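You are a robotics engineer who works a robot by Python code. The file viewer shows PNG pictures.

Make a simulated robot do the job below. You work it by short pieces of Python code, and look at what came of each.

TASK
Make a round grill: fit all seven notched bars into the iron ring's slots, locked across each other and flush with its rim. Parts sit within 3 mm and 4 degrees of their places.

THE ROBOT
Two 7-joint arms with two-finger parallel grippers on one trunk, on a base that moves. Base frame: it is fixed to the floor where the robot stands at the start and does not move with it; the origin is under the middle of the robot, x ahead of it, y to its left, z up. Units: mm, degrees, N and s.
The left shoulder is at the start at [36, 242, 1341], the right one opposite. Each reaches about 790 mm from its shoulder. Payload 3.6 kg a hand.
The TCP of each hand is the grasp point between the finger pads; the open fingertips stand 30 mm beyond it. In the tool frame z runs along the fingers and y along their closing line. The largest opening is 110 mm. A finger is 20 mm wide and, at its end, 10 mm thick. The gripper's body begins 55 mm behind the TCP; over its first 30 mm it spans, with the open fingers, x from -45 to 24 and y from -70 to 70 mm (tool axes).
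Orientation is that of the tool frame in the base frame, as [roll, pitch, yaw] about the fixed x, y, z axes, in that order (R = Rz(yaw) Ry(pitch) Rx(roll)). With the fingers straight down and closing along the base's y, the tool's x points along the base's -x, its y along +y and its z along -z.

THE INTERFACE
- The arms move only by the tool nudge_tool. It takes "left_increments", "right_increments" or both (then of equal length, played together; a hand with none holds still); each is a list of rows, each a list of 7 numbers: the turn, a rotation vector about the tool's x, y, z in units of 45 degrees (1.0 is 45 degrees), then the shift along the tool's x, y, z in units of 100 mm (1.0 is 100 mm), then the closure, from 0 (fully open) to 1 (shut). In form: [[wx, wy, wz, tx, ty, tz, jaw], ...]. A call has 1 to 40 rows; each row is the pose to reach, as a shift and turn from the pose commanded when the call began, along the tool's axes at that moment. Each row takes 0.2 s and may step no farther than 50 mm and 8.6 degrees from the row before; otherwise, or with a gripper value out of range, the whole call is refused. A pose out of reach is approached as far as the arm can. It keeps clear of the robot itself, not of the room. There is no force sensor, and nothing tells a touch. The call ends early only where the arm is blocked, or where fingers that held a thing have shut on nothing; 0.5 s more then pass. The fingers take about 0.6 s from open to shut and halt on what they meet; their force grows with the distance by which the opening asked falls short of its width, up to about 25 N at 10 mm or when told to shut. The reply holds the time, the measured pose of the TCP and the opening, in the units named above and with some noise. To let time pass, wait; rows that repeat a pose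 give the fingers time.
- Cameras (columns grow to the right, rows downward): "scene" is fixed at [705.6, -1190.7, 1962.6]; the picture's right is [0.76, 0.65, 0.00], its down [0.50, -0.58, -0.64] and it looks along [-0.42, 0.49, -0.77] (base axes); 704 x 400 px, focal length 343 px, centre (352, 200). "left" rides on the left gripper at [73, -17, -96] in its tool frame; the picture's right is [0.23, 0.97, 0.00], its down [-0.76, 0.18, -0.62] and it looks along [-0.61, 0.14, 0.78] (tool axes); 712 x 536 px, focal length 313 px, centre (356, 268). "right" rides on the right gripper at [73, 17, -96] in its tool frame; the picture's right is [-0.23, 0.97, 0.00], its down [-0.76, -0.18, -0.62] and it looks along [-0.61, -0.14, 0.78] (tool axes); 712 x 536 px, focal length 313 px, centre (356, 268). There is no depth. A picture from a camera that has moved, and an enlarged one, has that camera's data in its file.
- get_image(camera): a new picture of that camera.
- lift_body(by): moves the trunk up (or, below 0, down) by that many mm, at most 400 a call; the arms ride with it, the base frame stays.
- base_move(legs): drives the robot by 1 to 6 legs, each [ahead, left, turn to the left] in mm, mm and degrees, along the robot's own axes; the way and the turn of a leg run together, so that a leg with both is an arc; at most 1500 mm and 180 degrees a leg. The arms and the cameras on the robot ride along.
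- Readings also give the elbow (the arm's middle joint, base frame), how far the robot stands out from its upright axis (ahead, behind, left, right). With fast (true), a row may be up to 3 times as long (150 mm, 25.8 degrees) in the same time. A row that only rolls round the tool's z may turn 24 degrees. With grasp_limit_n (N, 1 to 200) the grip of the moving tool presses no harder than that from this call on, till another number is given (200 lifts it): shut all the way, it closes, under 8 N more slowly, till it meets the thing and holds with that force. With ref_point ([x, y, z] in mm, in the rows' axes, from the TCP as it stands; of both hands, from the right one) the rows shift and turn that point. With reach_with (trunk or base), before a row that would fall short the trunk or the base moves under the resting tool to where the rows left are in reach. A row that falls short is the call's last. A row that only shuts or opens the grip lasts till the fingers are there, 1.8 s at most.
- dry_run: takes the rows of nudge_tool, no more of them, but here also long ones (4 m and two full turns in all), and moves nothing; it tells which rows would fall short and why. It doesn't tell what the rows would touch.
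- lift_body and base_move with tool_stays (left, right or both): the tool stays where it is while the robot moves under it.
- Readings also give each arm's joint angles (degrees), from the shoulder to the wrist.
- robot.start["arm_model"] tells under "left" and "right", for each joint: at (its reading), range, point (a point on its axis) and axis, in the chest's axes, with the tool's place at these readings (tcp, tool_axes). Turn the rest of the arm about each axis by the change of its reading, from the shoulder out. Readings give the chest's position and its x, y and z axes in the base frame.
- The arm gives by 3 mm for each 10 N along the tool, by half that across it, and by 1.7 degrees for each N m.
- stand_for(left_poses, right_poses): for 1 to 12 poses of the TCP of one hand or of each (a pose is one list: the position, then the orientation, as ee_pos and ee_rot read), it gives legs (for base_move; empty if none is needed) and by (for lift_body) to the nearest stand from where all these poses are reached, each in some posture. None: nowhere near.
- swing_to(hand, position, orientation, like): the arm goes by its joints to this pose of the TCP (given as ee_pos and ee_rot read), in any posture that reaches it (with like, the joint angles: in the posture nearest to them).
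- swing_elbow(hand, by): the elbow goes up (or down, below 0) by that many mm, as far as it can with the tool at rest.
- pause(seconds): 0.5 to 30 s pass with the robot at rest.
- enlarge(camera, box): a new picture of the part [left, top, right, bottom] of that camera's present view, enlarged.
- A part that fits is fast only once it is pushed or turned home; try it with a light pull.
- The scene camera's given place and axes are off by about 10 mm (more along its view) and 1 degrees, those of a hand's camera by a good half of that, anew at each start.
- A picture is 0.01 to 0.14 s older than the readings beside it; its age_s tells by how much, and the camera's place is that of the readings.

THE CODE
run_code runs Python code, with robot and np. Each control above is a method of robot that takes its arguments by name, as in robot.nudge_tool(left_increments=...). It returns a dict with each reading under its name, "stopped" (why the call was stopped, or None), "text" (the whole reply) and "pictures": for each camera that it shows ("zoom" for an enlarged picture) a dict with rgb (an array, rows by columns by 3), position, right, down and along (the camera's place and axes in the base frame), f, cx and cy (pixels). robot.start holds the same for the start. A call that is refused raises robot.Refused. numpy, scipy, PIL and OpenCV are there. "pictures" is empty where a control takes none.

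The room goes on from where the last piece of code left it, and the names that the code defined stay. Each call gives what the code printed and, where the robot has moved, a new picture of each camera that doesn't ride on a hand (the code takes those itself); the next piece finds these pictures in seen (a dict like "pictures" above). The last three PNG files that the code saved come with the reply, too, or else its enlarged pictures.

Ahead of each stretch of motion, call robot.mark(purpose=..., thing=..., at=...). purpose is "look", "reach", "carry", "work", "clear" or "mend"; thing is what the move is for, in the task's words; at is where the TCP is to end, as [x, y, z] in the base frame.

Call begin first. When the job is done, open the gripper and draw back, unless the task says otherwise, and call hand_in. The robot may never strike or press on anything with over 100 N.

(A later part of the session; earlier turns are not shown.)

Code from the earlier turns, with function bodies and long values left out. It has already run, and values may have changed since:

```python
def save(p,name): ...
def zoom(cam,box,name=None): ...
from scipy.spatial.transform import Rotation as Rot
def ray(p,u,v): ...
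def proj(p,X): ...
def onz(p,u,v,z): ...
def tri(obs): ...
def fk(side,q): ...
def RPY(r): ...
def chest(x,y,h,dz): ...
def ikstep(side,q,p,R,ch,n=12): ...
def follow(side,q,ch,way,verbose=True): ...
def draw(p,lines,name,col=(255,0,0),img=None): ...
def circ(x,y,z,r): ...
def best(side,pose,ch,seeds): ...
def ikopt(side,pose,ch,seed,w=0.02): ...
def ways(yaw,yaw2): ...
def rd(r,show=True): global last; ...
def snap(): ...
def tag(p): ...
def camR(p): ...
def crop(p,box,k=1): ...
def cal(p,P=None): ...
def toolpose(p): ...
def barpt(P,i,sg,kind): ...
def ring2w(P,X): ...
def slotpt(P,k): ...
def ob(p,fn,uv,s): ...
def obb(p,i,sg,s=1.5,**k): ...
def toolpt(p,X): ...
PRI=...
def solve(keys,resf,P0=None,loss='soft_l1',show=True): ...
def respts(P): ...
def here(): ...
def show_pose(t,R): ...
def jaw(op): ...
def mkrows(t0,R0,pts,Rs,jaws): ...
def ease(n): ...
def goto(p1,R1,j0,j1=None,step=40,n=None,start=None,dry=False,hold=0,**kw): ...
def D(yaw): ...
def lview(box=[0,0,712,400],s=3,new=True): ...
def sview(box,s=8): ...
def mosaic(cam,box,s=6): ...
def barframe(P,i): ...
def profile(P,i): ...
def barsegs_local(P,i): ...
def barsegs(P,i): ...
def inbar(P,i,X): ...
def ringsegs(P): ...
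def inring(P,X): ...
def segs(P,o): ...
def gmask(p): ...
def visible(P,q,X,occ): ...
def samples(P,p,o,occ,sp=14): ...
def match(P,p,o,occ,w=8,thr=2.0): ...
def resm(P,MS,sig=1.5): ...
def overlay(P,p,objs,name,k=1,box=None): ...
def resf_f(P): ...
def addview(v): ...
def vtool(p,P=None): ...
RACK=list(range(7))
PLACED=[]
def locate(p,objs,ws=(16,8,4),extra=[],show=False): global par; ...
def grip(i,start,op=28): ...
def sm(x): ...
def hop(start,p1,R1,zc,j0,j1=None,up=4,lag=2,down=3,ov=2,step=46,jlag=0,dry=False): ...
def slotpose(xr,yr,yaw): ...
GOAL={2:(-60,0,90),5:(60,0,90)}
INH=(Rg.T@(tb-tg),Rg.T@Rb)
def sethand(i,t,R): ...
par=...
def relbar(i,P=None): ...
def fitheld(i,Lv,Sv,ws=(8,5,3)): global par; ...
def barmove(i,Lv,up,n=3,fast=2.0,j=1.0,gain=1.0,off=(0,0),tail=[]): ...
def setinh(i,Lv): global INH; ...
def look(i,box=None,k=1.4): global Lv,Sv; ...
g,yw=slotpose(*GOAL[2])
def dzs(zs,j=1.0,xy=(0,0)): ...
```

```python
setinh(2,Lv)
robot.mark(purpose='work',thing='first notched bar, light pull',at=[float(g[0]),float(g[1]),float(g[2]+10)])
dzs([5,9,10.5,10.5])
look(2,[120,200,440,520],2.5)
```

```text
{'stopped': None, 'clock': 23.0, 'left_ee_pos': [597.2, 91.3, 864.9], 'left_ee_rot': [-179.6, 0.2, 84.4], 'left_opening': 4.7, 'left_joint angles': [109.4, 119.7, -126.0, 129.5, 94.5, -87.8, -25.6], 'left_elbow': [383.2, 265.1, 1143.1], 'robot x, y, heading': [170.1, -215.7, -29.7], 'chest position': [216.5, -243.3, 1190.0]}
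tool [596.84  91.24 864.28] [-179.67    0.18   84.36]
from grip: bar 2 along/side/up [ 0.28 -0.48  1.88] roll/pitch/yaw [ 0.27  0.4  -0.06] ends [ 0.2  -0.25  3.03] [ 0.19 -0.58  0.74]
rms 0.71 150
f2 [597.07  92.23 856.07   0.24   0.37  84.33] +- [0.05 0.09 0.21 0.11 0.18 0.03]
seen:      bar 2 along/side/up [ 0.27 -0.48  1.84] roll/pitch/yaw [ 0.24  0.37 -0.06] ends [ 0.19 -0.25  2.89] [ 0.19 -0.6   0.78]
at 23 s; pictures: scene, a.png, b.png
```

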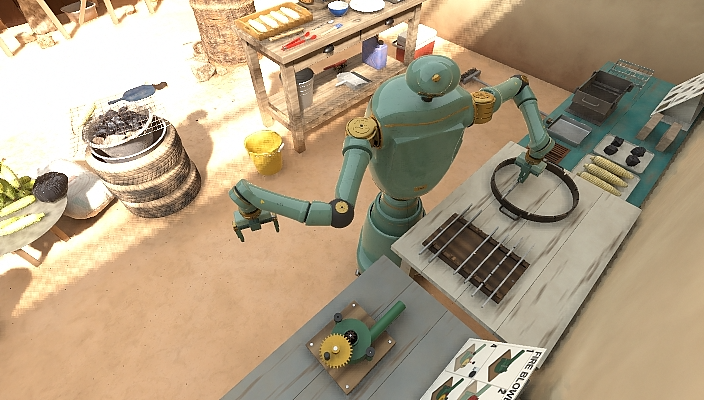

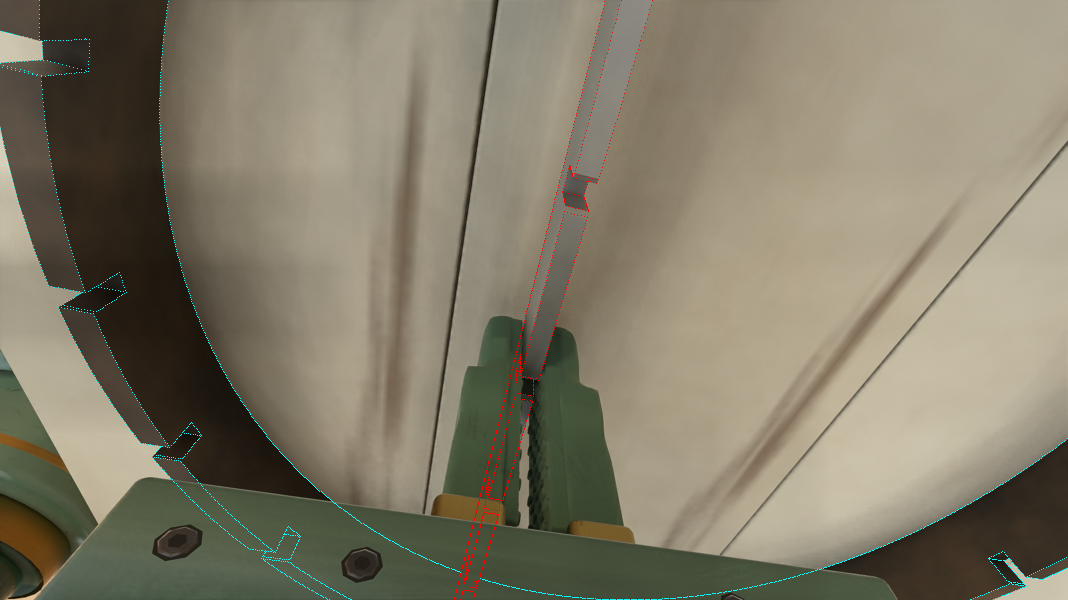

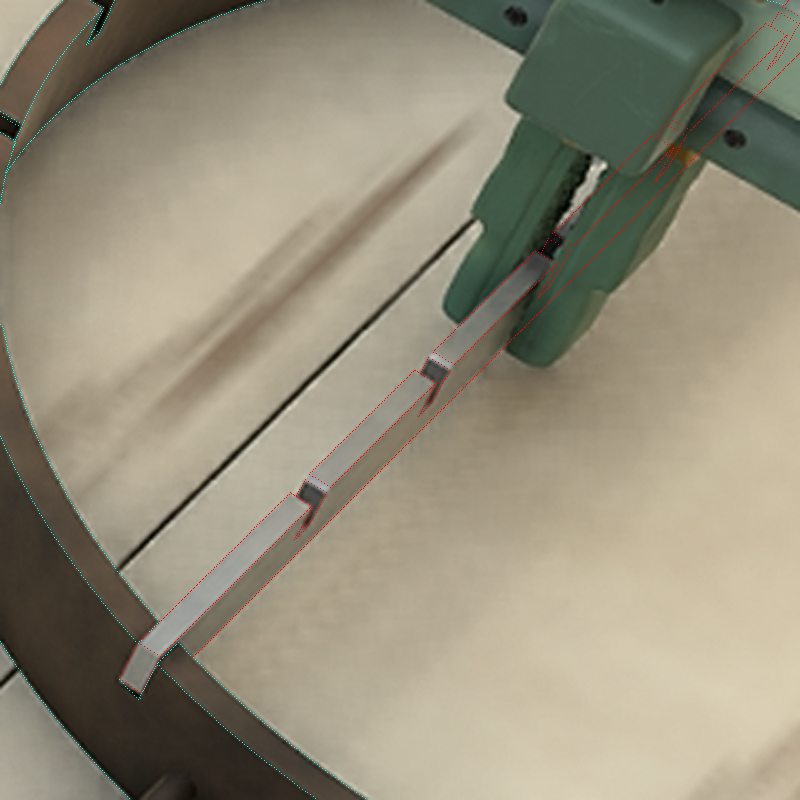

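```python
def hop(start,p1,R1,zc,j0,j1=None,up=4,lag=2,down=3,ov=2,step=46,hold=1,dry=False):
    t0,R0=start;p1=np.array(p1,float);j1=j0 if j1 is None else j1;rv=Rot.from_matrix(R1@R0.T).as_rotvec()
    n=int(max(3,np.ceil(1.5*np.linalg.norm((p1-t0)[:2])/step),np.ceil(1.5*np.degrees(np.linalg.norm(rv))/8.55)))
    N=lag+n+down-ov;pts=[];Rs=[];js=[]
    for k in range(1,N+1+hold):
        s=sm((k-lag)/n);p=t0+(p1-t0)*s;p[2]=t0[2]+(zc-t0[2])*sm(k/up)+(p1[2]-zc)*sm((k-(N-down))/down)
        pts.append(p);Rs.append(Rot.from_rotvec(rv*s).as_matrix()@R0);js.append(j0+(j1-j0)*s)
    rows=mkrows(t0,R0,pts,Rs,js);d=robot.dry_run(left_increments=rows)['text']
    if dry or d!='every row is in reach': print(d,np.round(pts));raise RuntimeError('not moved')
    return rd(robot.nudge_tool(left_increments=rows))
def fl(v): return [round(float(x),1) for x in v]
def toRack(i,start):
    global Lv
    b=par['b%d'%i];robot.mark(purpose='reach',thing=NAME[i],at=fl([b[0],b[1],par['bz'][0]+10]))
    hop(start,[b[0],b[1],912],D(b[2]),925,jaw(28),down=3,ov=3,hold=0)
    Lv=lview();print('tool',*show_pose(*locate(Lv,RACK,show=True)),'bar',b.round(2))
NAME={2:'first notched bar (notches up)',5:'second notched bar (notches up)',6:'longest cross bar',0:'middle-length cross bar',1:'middle-length cross bar',3:'short cross bar',4:'short cross bar'}
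robot.mark(purpose='work',thing='first notched bar, seated in the ring slots',at=fl(g+[0,0,8]))
dzs([-2.8,-2.8])
robot.mark(purpose='clear',thing=NAME[2],at=fl(g+[0,0,8]))
dzs([0],j=jaw(28))
t0,R0=vtool(Lv)
toRack(5,(t0+[0,0,-2.8],R0))
PLACED.append(2)
def fitplaced(i,views,ws=(6,4,3)):
    global par
    g,yw=slotpose(*GOAL[i]);k='f%d'%i;par[k]=np.r_[g,0,0,yw];PRI[k]=(par[k].copy(),[1,1,1,2,.5,.5])
    for w in ws:
        MS=[match(par,p,i,['r']+PLACED,w) for p in views]
        par=solve([k],lambda P:resm(P,MS,1.0),loss='cauchy',show=False)
    relbar(i)
Sv=sview([480,140,590,235]);fitplaced(2,[Sv])
overlay(par,Lv,RACK,'a.png',0.5);overlay(par,Sv,['r']+PLACED,'b.png',1.4)
```

```text
{'stopped': None, 'clock': 23.6, 'left_ee_pos': [595.8, 91.6, 862.5], 'left_ee_rot': [-179.6, 0.2, 84.3], 'left_opening': 4.7, 'left_joint angles': [109.4, 119.3, -126.6, 129.3, 93.8, -87.3, -25.4], 'left_elbow': [385.6, 265.3, 1146.1], 'robot x, y, heading': [170.0, -215.6, -29.7], 'chest position': [216.1, -243.4, 1190.1]}
{'stopped': None, 'clock': 24.1, 'left_ee_pos': [596.2, 91.3, 862.2], 'left_ee_rot': [-179.6, 0.2, 84.3], 'left_opening': 28.0, 'left_joint angles': [109.4, 119.2, -126.6, 129.2, 93.8, -87.2, -25.4], 'left_elbow': [385.6, 265.3, 1146.1], 'robot x, y, heading': [170.0, -215.7, -29.7], 'chest position': [216.3, -243.4, 1190.1]}
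{'stopped': None, 'clock': 28.3, 'left_ee_pos': [712.7, -388.1, 911.0], 'left_ee_rot': [-180.0, 0.0, 84.3], 'left_opening': 28.0, 'left_joint angles': [98.0, 22.2, -106.0, 77.6, 119.3, -88.3, 15.2], 'left_elbow': [655.0, -114.9, 1179.4], 'robot x, y, heading': [170.0, -215.7, -29.7], 'chest position': [216.4, -243.6, 1190.0]}
rms 0.27 707
v13 [ 0.7  -1.08 -0.49  0.03 -0.02  0.01] +- [0.08 0.12 0.07 0.04 0.02 0.02]
tool [ 713.06 -388.61  911.73] [-179.86   -0.02   84.4 ] bar [ 712.26 -386.65   84.39  339.2    12.49]
bar 2 along/side/up [-0.05 -0.24 -0.11] roll/pitch/yaw [0.04 0.04 0.01] ends [-0.06 -0.27  0.01] [-0.06 -0.19 -0.23]
at 28 s; pictures: scene, a.png, b.png
```

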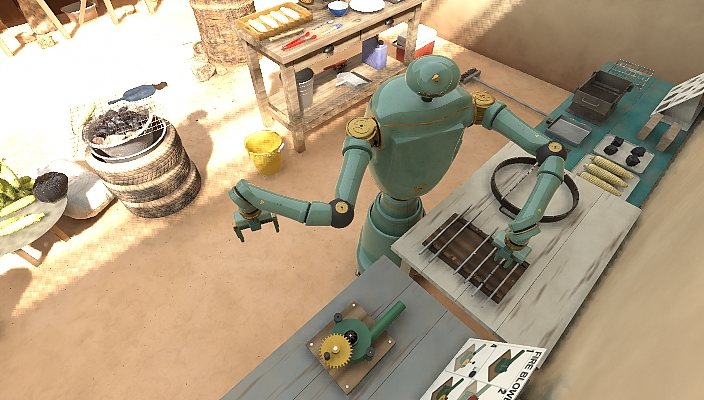

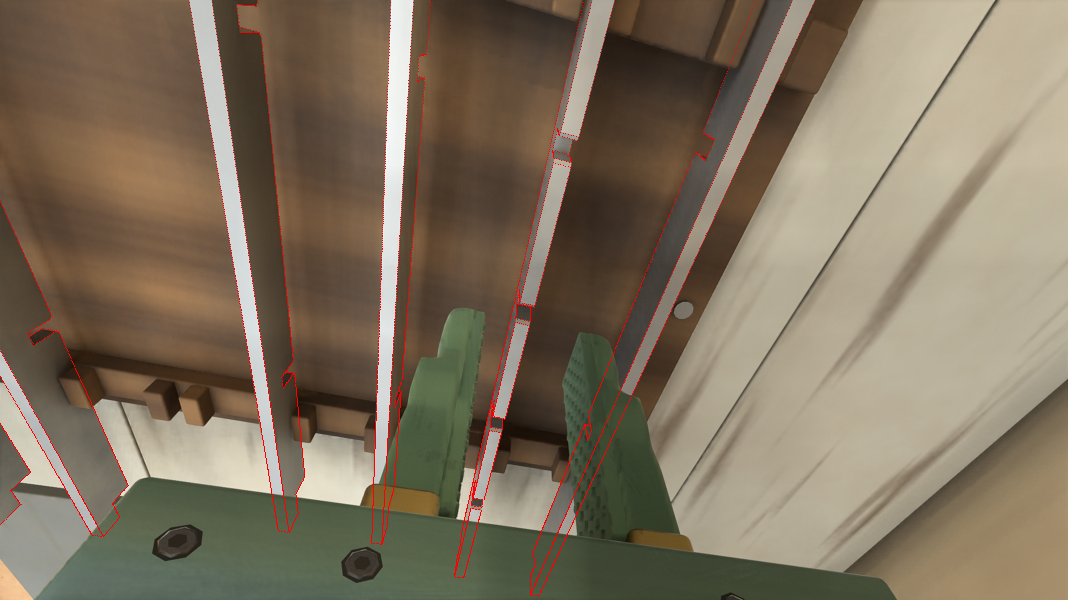

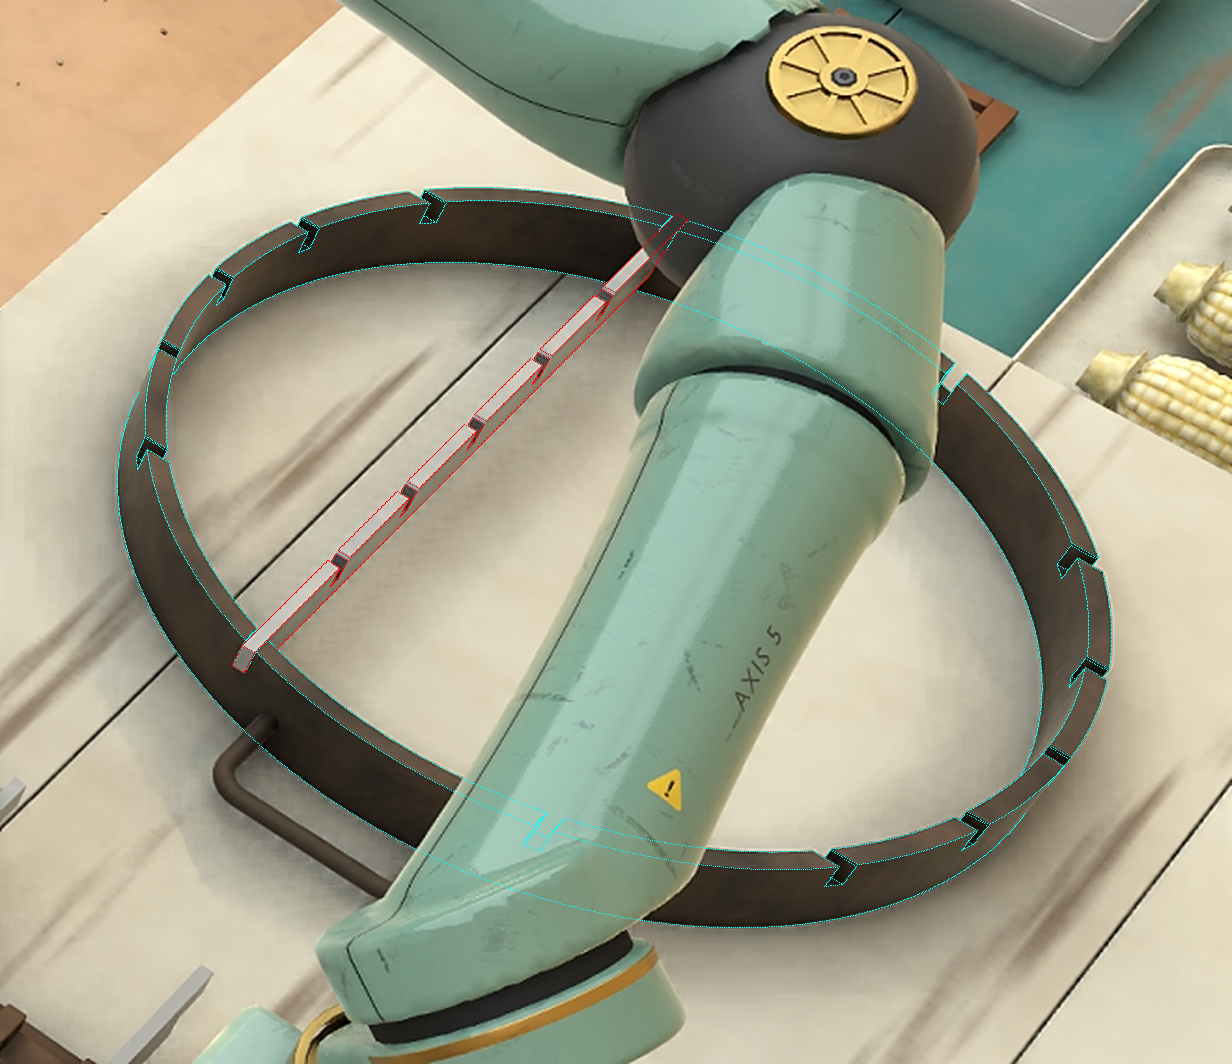

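```python
def grip(i,start,op=28):
    b=par['b%d'%i];t0,R0=start;p1=np.array([b[0],b[1],par['bz'][0]+10]);R1=D(b[2]);rv=Rot.from_matrix(R1@R0.T).as_rotvec()
    s=np.r_[ease(4),1,1]
    rows=mkrows(t0,R0,[t0+(p1-t0)*np.array([min(1,2*k),min(1,2*k),k]) for k in s],[Rot.from_rotvec(rv*k).as_matrix()@R0 for k in s],[jaw(op)]*2+[jaw(24),jaw(20),jaw(14),1.0])
    return rd(robot.nudge_tool(left_increments=rows))
def pickcarry(i,up=29):
    global Lv,INH
    grip(i,vtool(Lv));Lv=lview();tg,Rg=locate(Lv,RACK);tb,Rb=barframe(par,i);INH=(Rg.T@(tb-tg),Rg.T@Rb)
    print('in hand',*show_pose(*INH));overlay(par,Lv,RACK,'c.png',0.4)
    assert 3<last['left_opening']<6.5 and last['stopped'] is None
    g,yw=slotpose(*GOAL[i]);R1=RPY([0,0,yw])@INH[1].T;p1=g+[0,0,up]-R1@INH[0]
    robot.mark(purpose='carry',thing=NAME[i],at=fl(g+[0,0,10]))
    hop((tg,Rg),p1,R1,932,1.0,lag=2);RACK.remove(i)
    look(i);setinh(i,Lv)
pickcarry(5)
```

```text
{'stopped': None, 'clock': 30.4, 'left_ee_pos': [712.7, -385.4, 872.9], 'left_ee_rot': [179.7, 0.1, 84.3], 'left_opening': 4.8, 'left_joint angles': [93.4, 21.7, -106.4, 75.9, 114.1, -84.4, 13.6], 'left_elbow': [657.1, -116.4, 1157.0], 'robot x, y, heading': [170.0, -215.7, -29.7], 'chest position': [216.5, -243.7, 1190.0]}
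in hand [-1.   -0.47  9.9 ] [-179.77    0.02   -0.02]
{'stopped': None, 'clock': 34.6, 'left_ee_pos': [714.6, 82.6, 892.8], 'left_ee_rot': [179.7, 0.1, 84.4], 'left_opening': 5.0, 'left_joint angles': [103.9, 99.7, -114.6, 109.0, 107.4, -85.6, -30.3], 'left_elbow': [486.9, 240.7, 1173.4], 'robot x, y, heading': [170.0, -215.7, -29.7], 'chest position': [215.8, -243.6, 1192.2]}
tool [715.21  82.66 892.73] [179.77   0.05  84.4 ]
from grip: bar 5 along/side/up [ 1.27  1.44 28.6 ] roll/pitch/yaw [0.   0.03 0.04] ends [ 1.27  1.34 28.68] [ 1.27  1.54 28.52]
rms 0.73 145
f5 [715.34  82.02 882.74  -0.37   0.28  84.45] +- [0.06 0.12 0.27 0.12 0.2  0.03]
seen:      bar 5 along/side/up [ 1.66  0.82 28.51] roll/pitch/yaw [-0.37  0.28  0.06] ends [ 1.6   0.57 29.31] [ 1.6   0.92 27.71]
at 35 s; pictures: scene, c.png, a.png, b.png
```

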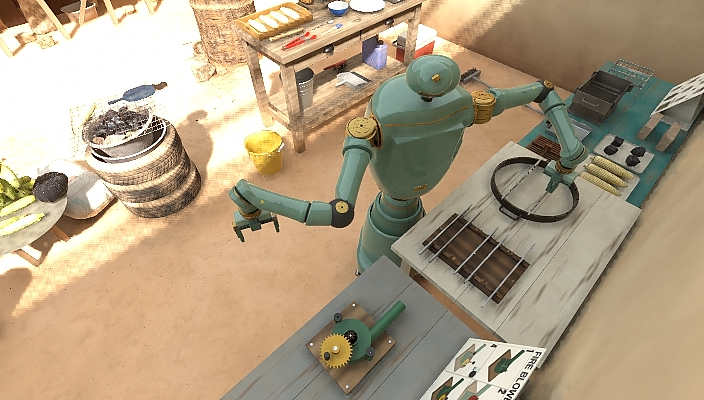

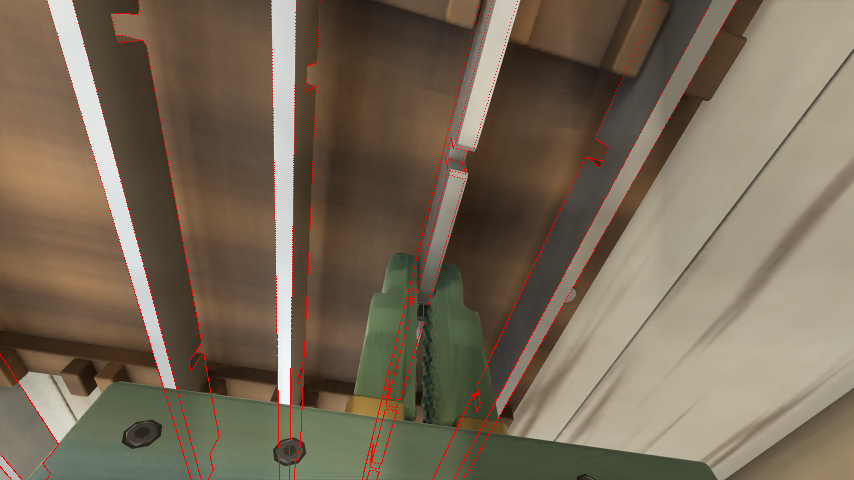

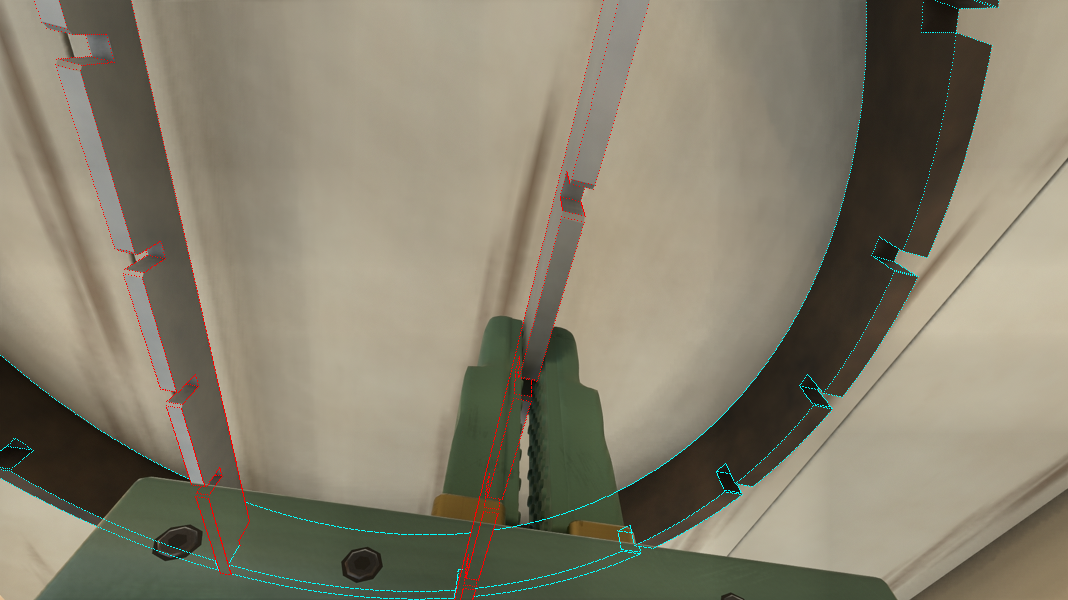

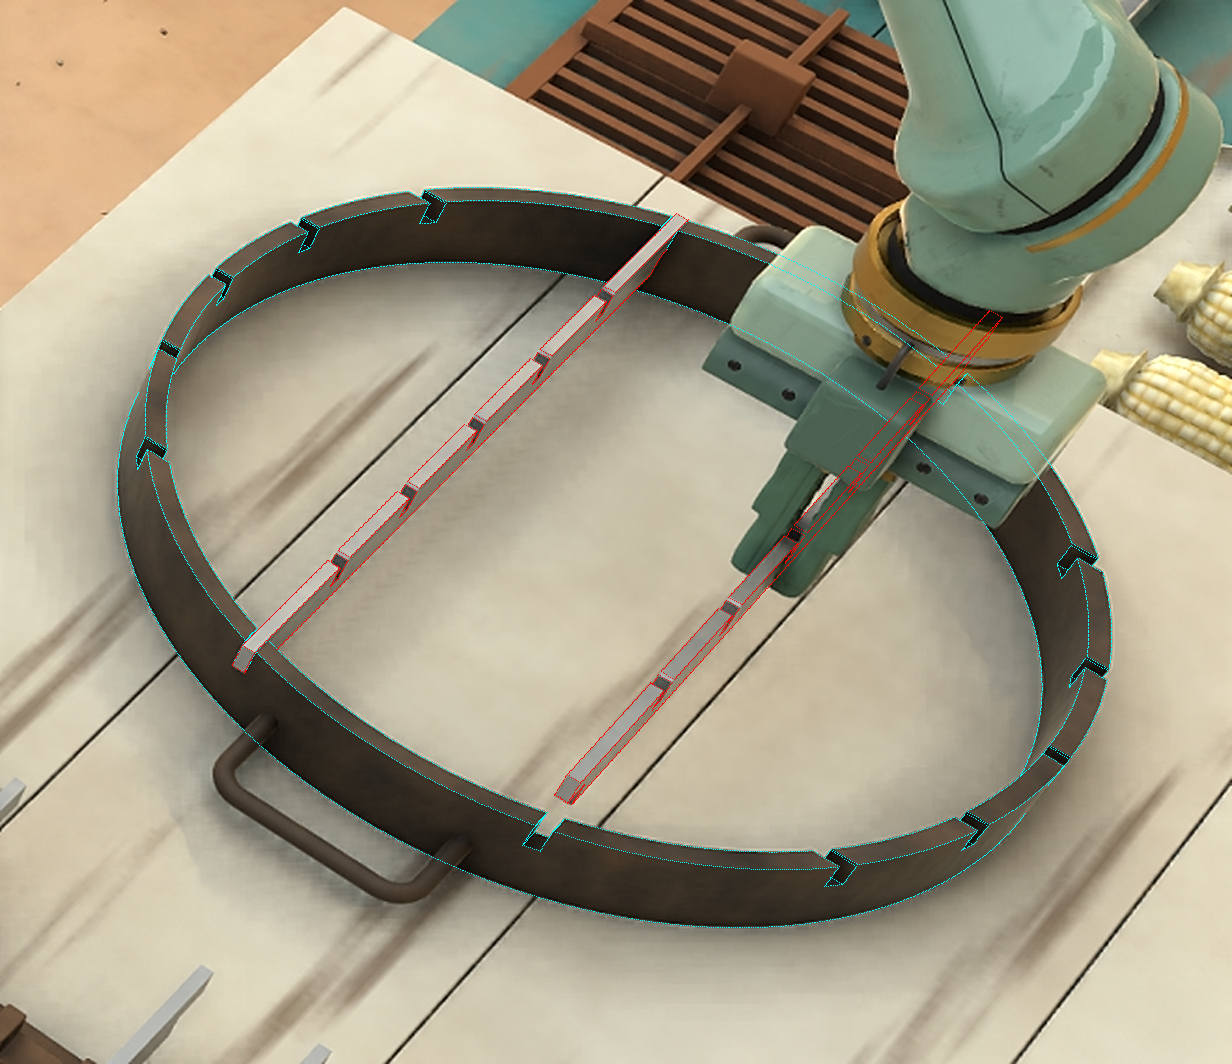

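```python
barmove(5,Lv,14,n=4,fast=4,tail=[0])
look(5,[340,340,660,660],2.5)
```

```text
{'stopped': None, 'clock': 36.0, 'left_ee_pos': [715.0, 80.8, 880.3], 'left_ee_rot': [-180.0, -0.1, 84.3], 'left_opening': 5.0, 'left_joint angles': [102.5, 98.0, -116.1, 107.8, 106.0, -82.6, -30.6], 'left_elbow': [496.7, 235.7, 1173.8], 'robot x, y, heading': [170.0, -215.7, -29.7], 'chest position': [215.7, -243.6, 1192.3]}
tool [716.16  80.3  879.7 ] [-179.84   -0.3    84.36]
from grip: bar 5 along/side/up [-0.54 -0.28 15.48] roll/pitch/yaw [ 0.02 -0.07  0.02] ends [-0.52 -0.34 15.28] [-0.52 -0.22 15.68]
rms 0.79 149
f5 [716.24  79.65 869.57   0.11  -0.    84.35] +- [0.05 0.11 0.25 0.11 0.2  0.03]
seen:      bar 5 along/side/up [-0.61 -0.31 15.34] roll/pitch/yaw [ 0.11 -0.   -0.05] ends [-0.61 -0.14 15.33] [-0.61 -0.43 15.36]
at 36 s; pictures: scene, a.png, b.png
```

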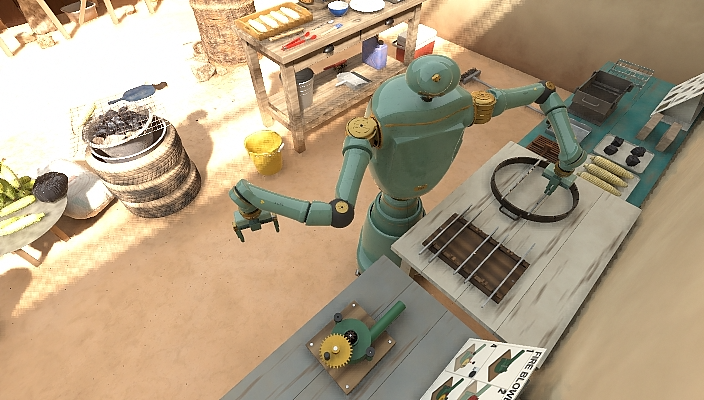

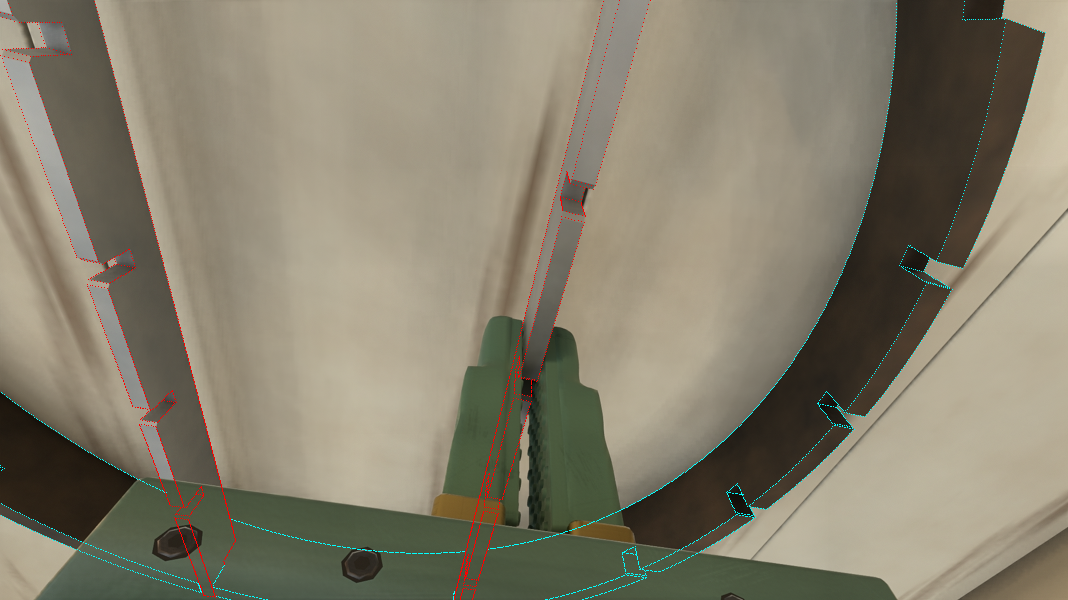

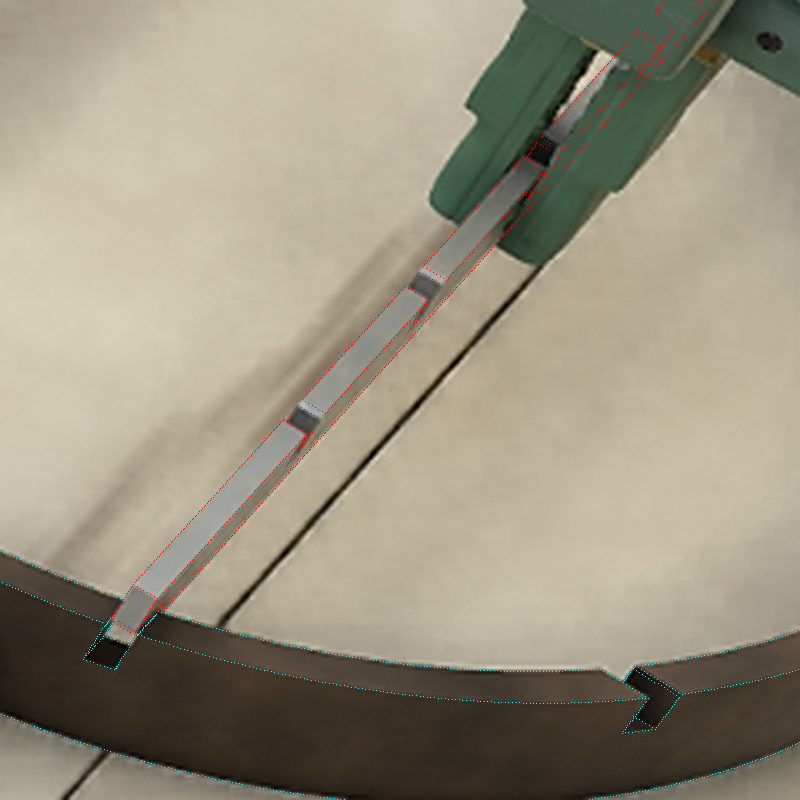

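```python
barmove(5,Lv,7,n=3,fast=3,gain=0.7,tail=[0])
look(5,[340,340,660,660],2.5)
```

```text
{'stopped': None, 'clock': 36.9, 'left_ee_pos': [715.3, 82.0, 870.8], 'left_ee_rot': [-180.0, -0.2, 84.3], 'left_opening': 5.0, 'left_joint angles': [101.7, 97.5, -117.1, 107.3, 104.8, -80.3, -31.4], 'left_elbow': [499.3, 234.6, 1174.3], 'robot x, y, heading': [170.0, -215.7, -29.7], 'chest position': [215.8, -243.5, 1192.2]}
tool [715.61  81.18 871.21] [-179.9    -0.32   84.36]
from grip: bar 5 along/side/up [0.28 0.34 6.99] roll/pitch/yaw [-0.05 -0.09  0.01] ends [0.3  0.29 6.72] [0.3  0.37 7.25]
rms 0.78 143
f5 [715.68  80.57 861.    -0.03  -0.09  84.36] +- [0.06 0.12 0.25 0.12 0.21 0.03]
seen:      bar 5 along/side/up [0.25 0.34 6.78] roll/pitch/yaw [-0.03 -0.09 -0.04] ends [0.27 0.44 6.51] [0.27 0.23 7.04]
at 37 s; pictures: scene, a.png, b.png
```

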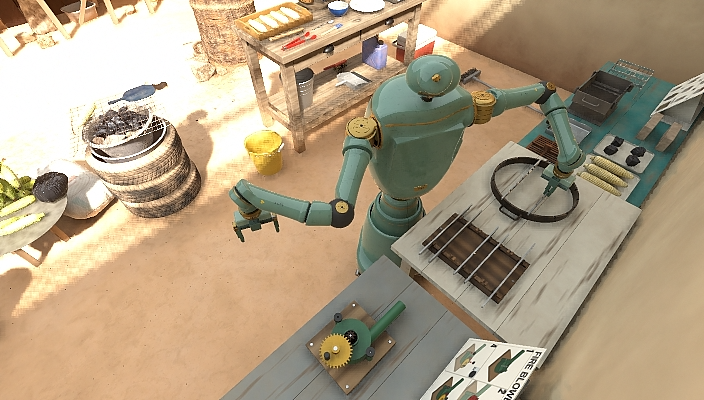

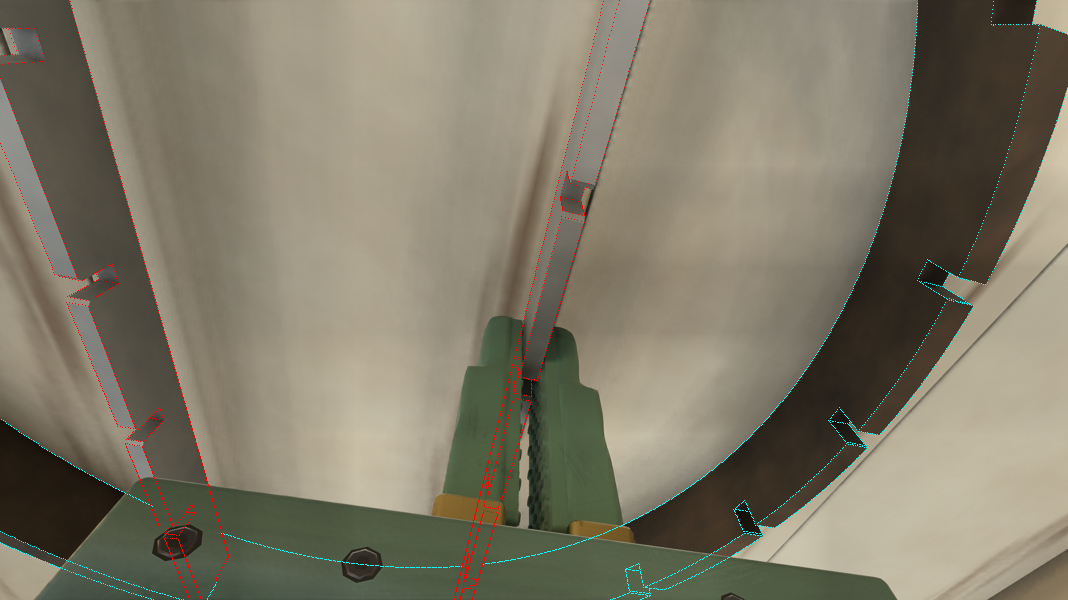

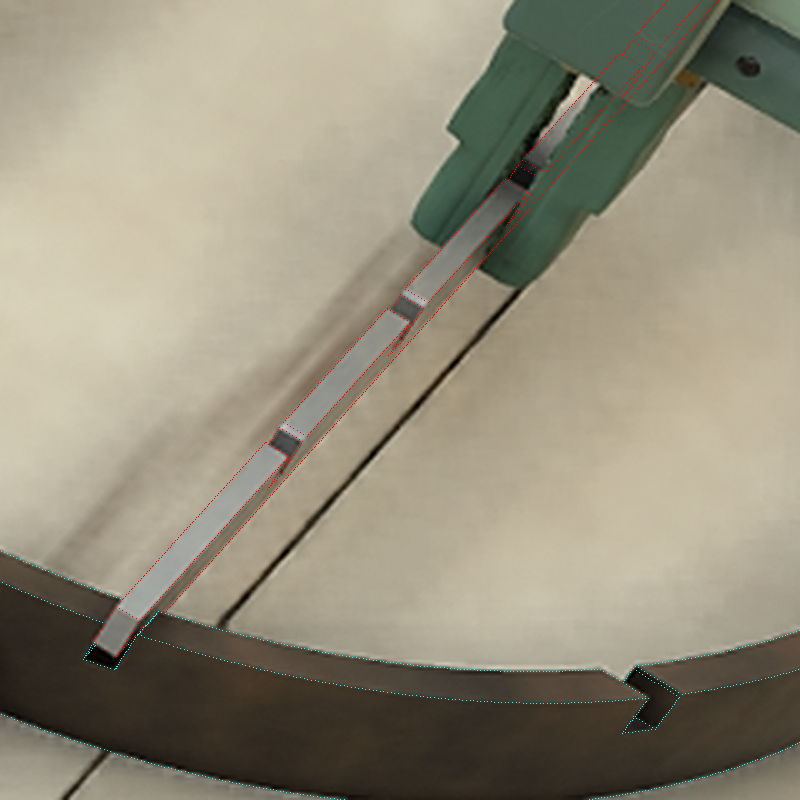

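```python
g,yw=slotpose(*GOAL[5])
robot.mark(purpose='work',thing='second notched bar, pressed into the ring slots',at=fl(g+[0,0,10]))
barmove(5,Lv,-2.5,n=3,fast=3,gain=0.6,tail=[0])
look(5,[340,340,660,660],2.5)
```

```text
{'stopped': None, 'clock': 37.8, 'left_ee_pos': [715.7, 79.6, 864.4], 'left_ee_rot': [179.9, 0.0, 84.3], 'left_opening': 5.0, 'left_joint angles': [100.9, 96.7, -117.9, 106.6, 104.0, -78.1, -32.0], 'left_elbow': [501.3, 234.1, 1175.0], 'robot x, y, heading': [170.0, -215.7, -29.7], 'chest position': [216.8, -245.0, 1192.3]}
tool [715.78  79.95 864.18] [-179.99   -0.14   84.34]
from grip: bar 5 along/side/up [-0.95  0.03 -0.05] roll/pitch/yaw [-0.13  0.09 -0.  ] ends [-0.97  0.01  0.22] [-0.97 -0.   -0.31]
rms 0.78 141
f5 [715.92  79.47 854.39   0.11  -0.05  84.33] +- [0.05 0.1  0.26 0.11 0.18 0.03]
seen:      bar 5 along/side/up [-0.82 -0.    0.16] roll/pitch/yaw [ 0.11 -0.05 -0.07] ends [-0.81  0.21  0.  ] [-0.81 -0.18  0.32]
at 38 s; pictures: scene, a.png, b.png
```

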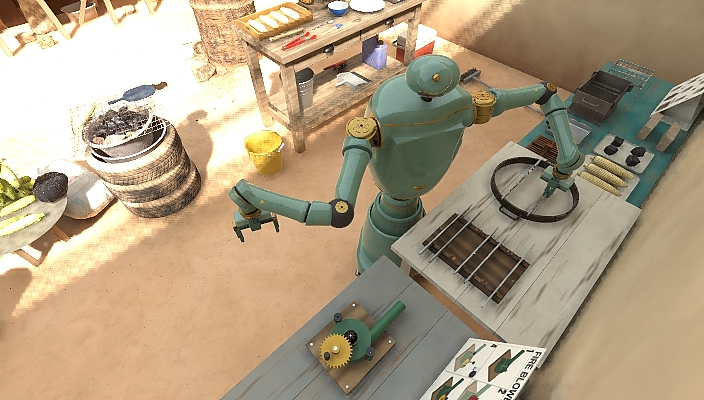

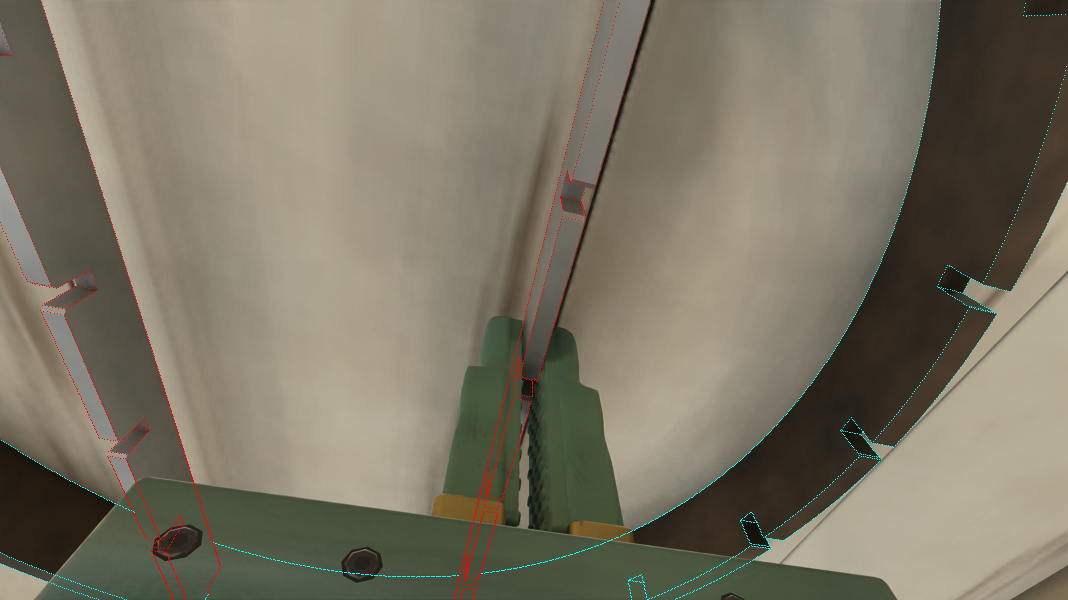

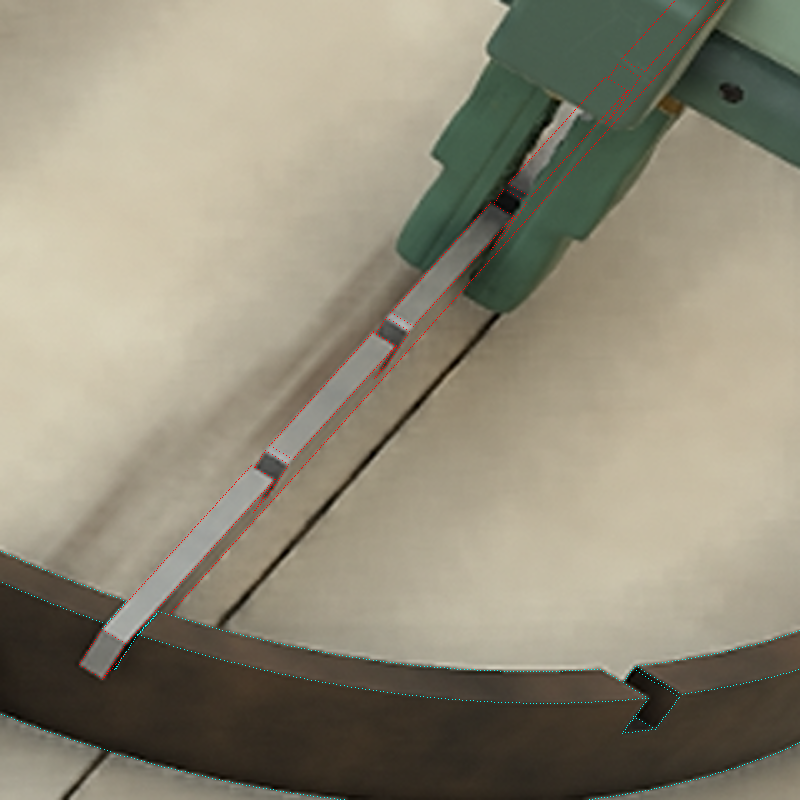

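```python
dzs([2.2,2.2],xy=(0.06,0.6))
robot.mark(purpose='clear',thing=NAME[5],at=fl(g+[0,0,10]))
dzs([0],j=jaw(28))
Lv=lview();st=locate(Lv,['r']+PLACED);Sv=sview([480,140,590,235]);PLACED.append(5);fitplaced(5,[Lv,Sv])
toRack(6,st)
Sv=sview([480,140,590,235])
overlay(par,Lv,RACK,'a.png',0.5);overlay(par,Sv,['r']+PLACED,'b.png',1.2)
```

```text
{'stopped': None, 'clock': 38.3, 'left_ee_pos': [715.7, 79.6, 864.5], 'left_ee_rot': [-180.0, 0.0, 84.3], 'left_opening': 5.0, 'left_joint angles': [100.9, 96.7, -117.8, 106.7, 104.1, -78.2, -32.0], 'left_elbow': [501.3, 234.1, 1175.0], 'robot x, y, heading': [170.0, -215.7, -29.7], 'chest position': [217.2, -244.9, 1192.1]}
{'stopped': None, 'clock': 39.1, 'left_ee_pos': [715.9, 80.0, 863.5], 'left_ee_rot': [-179.9, -0.1, 84.4], 'left_opening': 27.8, 'left_joint angles': [100.9, 96.8, -117.8, 106.7, 104.0, -78.1, -32.0], 'left_elbow': [501.3, 234.1, 1175.0], 'robot x, y, heading': [170.0, -215.7, -29.7], 'chest position': [217.1, -244.8, 1192.2]}
bar 5 along/side/up [-0.85  0.04  0.03] roll/pitch/yaw [-0.05  0.02 -0.04] ends [-0.86  0.14  0.1 ] [-0.86 -0.07 -0.04]
{'stopped': None, 'clock': 43.0, 'left_ee_pos': [759.6, -392.5, 911.8], 'left_ee_rot': [-179.9, -0.2, 84.4], 'left_opening': 27.8, 'left_joint angles': [97.4, 18.6, -107.0, 63.5, 123.2, -88.6, 4.2], 'left_elbow': [653.0, -129.8, 1177.3], 'robot x, y, heading': [170.0, -215.7, -29.7], 'chest position': [217.1, -245.1, 1192.1]}
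rms 0.24 463
v20 [ 0.42 -0.25  0.65  0.06 -0.04 -0.  ] +- [0.12 0.16 0.12 0.05 0.04 0.03]
tool [ 759.54 -391.57  910.8 ] [-179.85   -0.22   84.38] bar [ 758.06 -391.14   84.38  358.46    9.91]
at 43 s; pictures: scene, a.png, b.png
```

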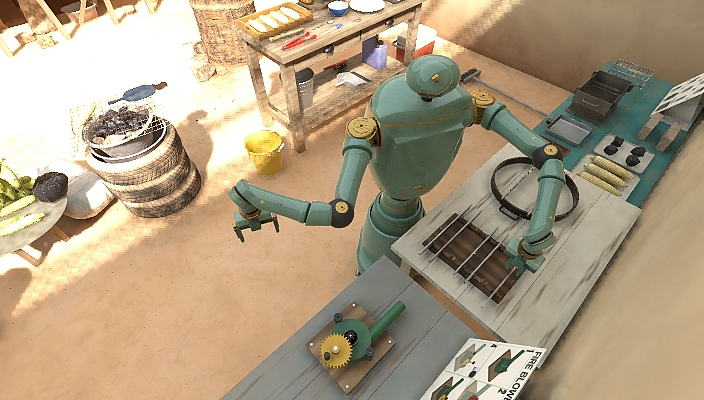

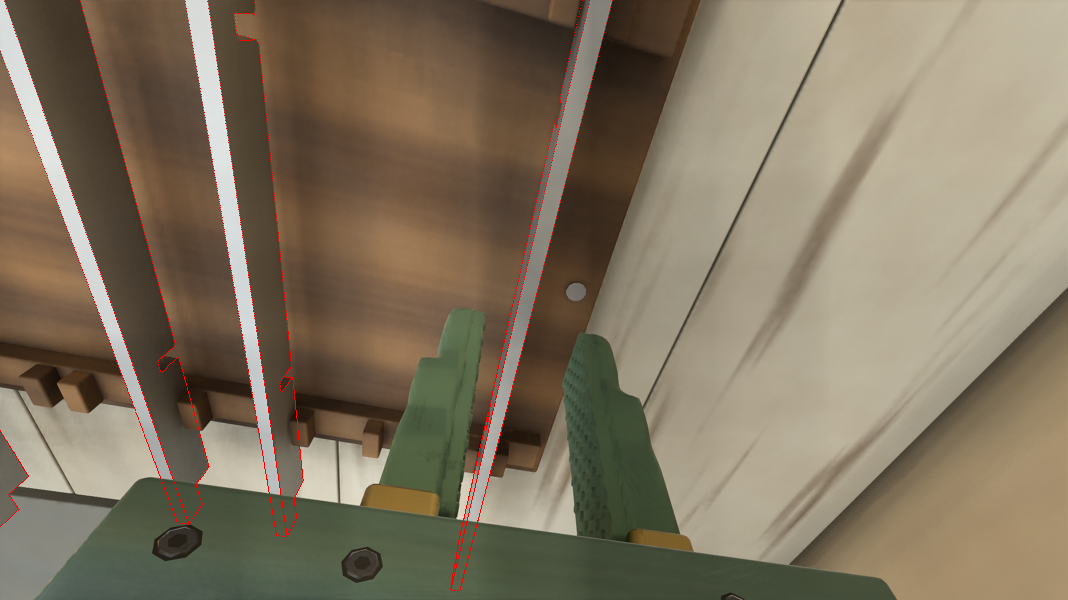

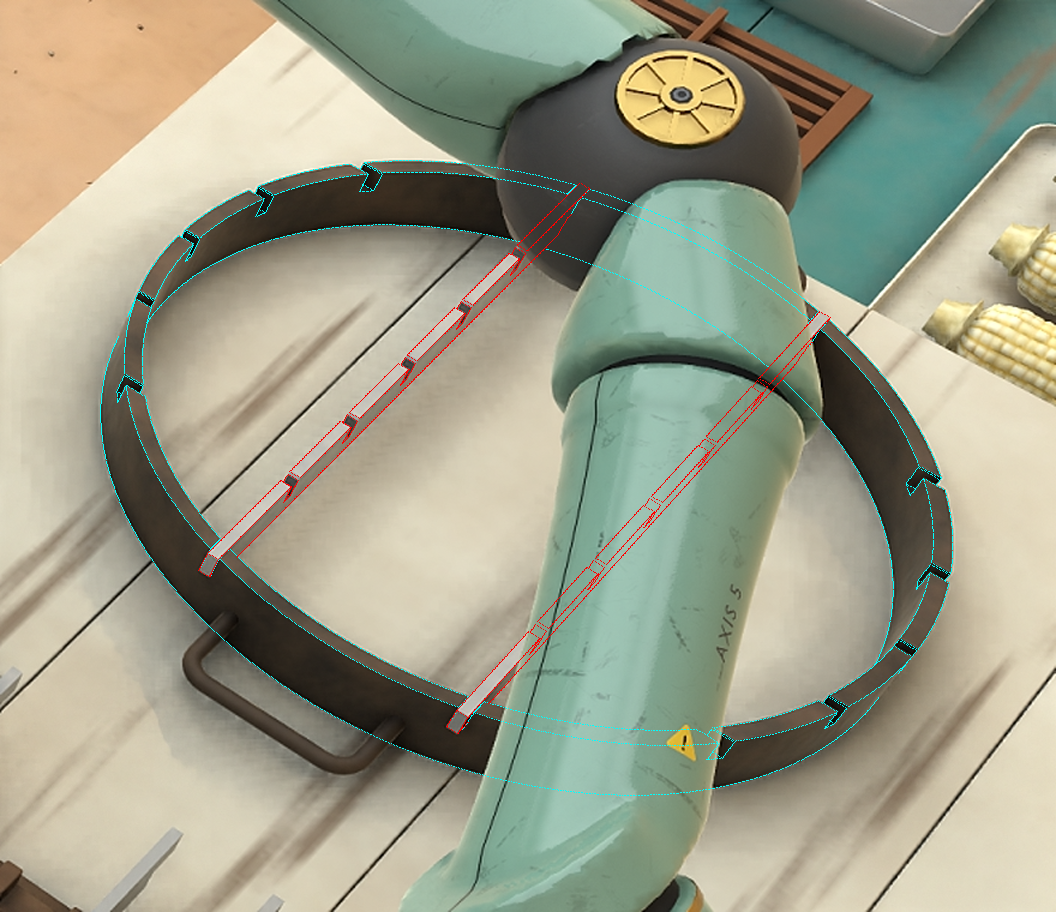

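```python
GOAL.update({6:(0,0,180),0:(0,-52,180),1:(0,52,180),3:(0,-104,180),4:(0,104,180)})
pickcarry(6,up=28)
```

```text
{'stopped': None, 'clock': 45.1, 'left_ee_pos': [757.2, -390.5, 872.3], 'left_ee_rot': [180.0, 0.2, 84.2], 'left_opening': 4.9, 'left_joint angles': [93.0, 18.1, -106.9, 61.7, 118.9, -84.4, 2.2], 'left_elbow': [649.6, -137.3, 1151.9], 'robot x, y, heading': [170.0, -215.7, -29.7], 'chest position': [217.1, -245.1, 1192.1]}
in hand [-1.52  0.14  9.79] [-179.93    0.14   -0.01]
{'stopped': None, 'clock': 49.4, 'left_ee_pos': [652.1, 86.5, 894.3], 'left_ee_rot': [-180.0, 0.4, 174.4], 'left_opening': 4.9, 'left_joint angles': [116.0, 112.4, -123.5, 122.2, 103.3, -94.6, 65.8], 'left_elbow': [427.1, 254.6, 1144.1], 'robot x, y, heading': [170.0, -215.7, -29.7], 'chest position': [217.1, -244.6, 1192.0]}
tool [652.59  84.84 893.14] [-179.95    0.35  174.34]
from grip: bar 6 along/side/up [ 1.96  1.54 29.13] roll/pitch/yaw [ 0.11  0.21 -0.04] ends [ 1.92  1.7  29.77] [ 1.92  1.43 28.5 ]
rms 0.31 184
f6 [654.25  84.83 882.97  -0.1    0.23 174.32] +- [0.08 0.06 0.09 0.11 0.06 0.06]
seen:      bar 6 along/side/up [ 1.89  1.52 28.74] roll/pitch/yaw [-0.1   0.23 -0.08] ends [ 1.84  1.74 29.45] [ 1.84  1.26 28.03]
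at 49 s; pictures: scene, c.png, a.png, b.png
```

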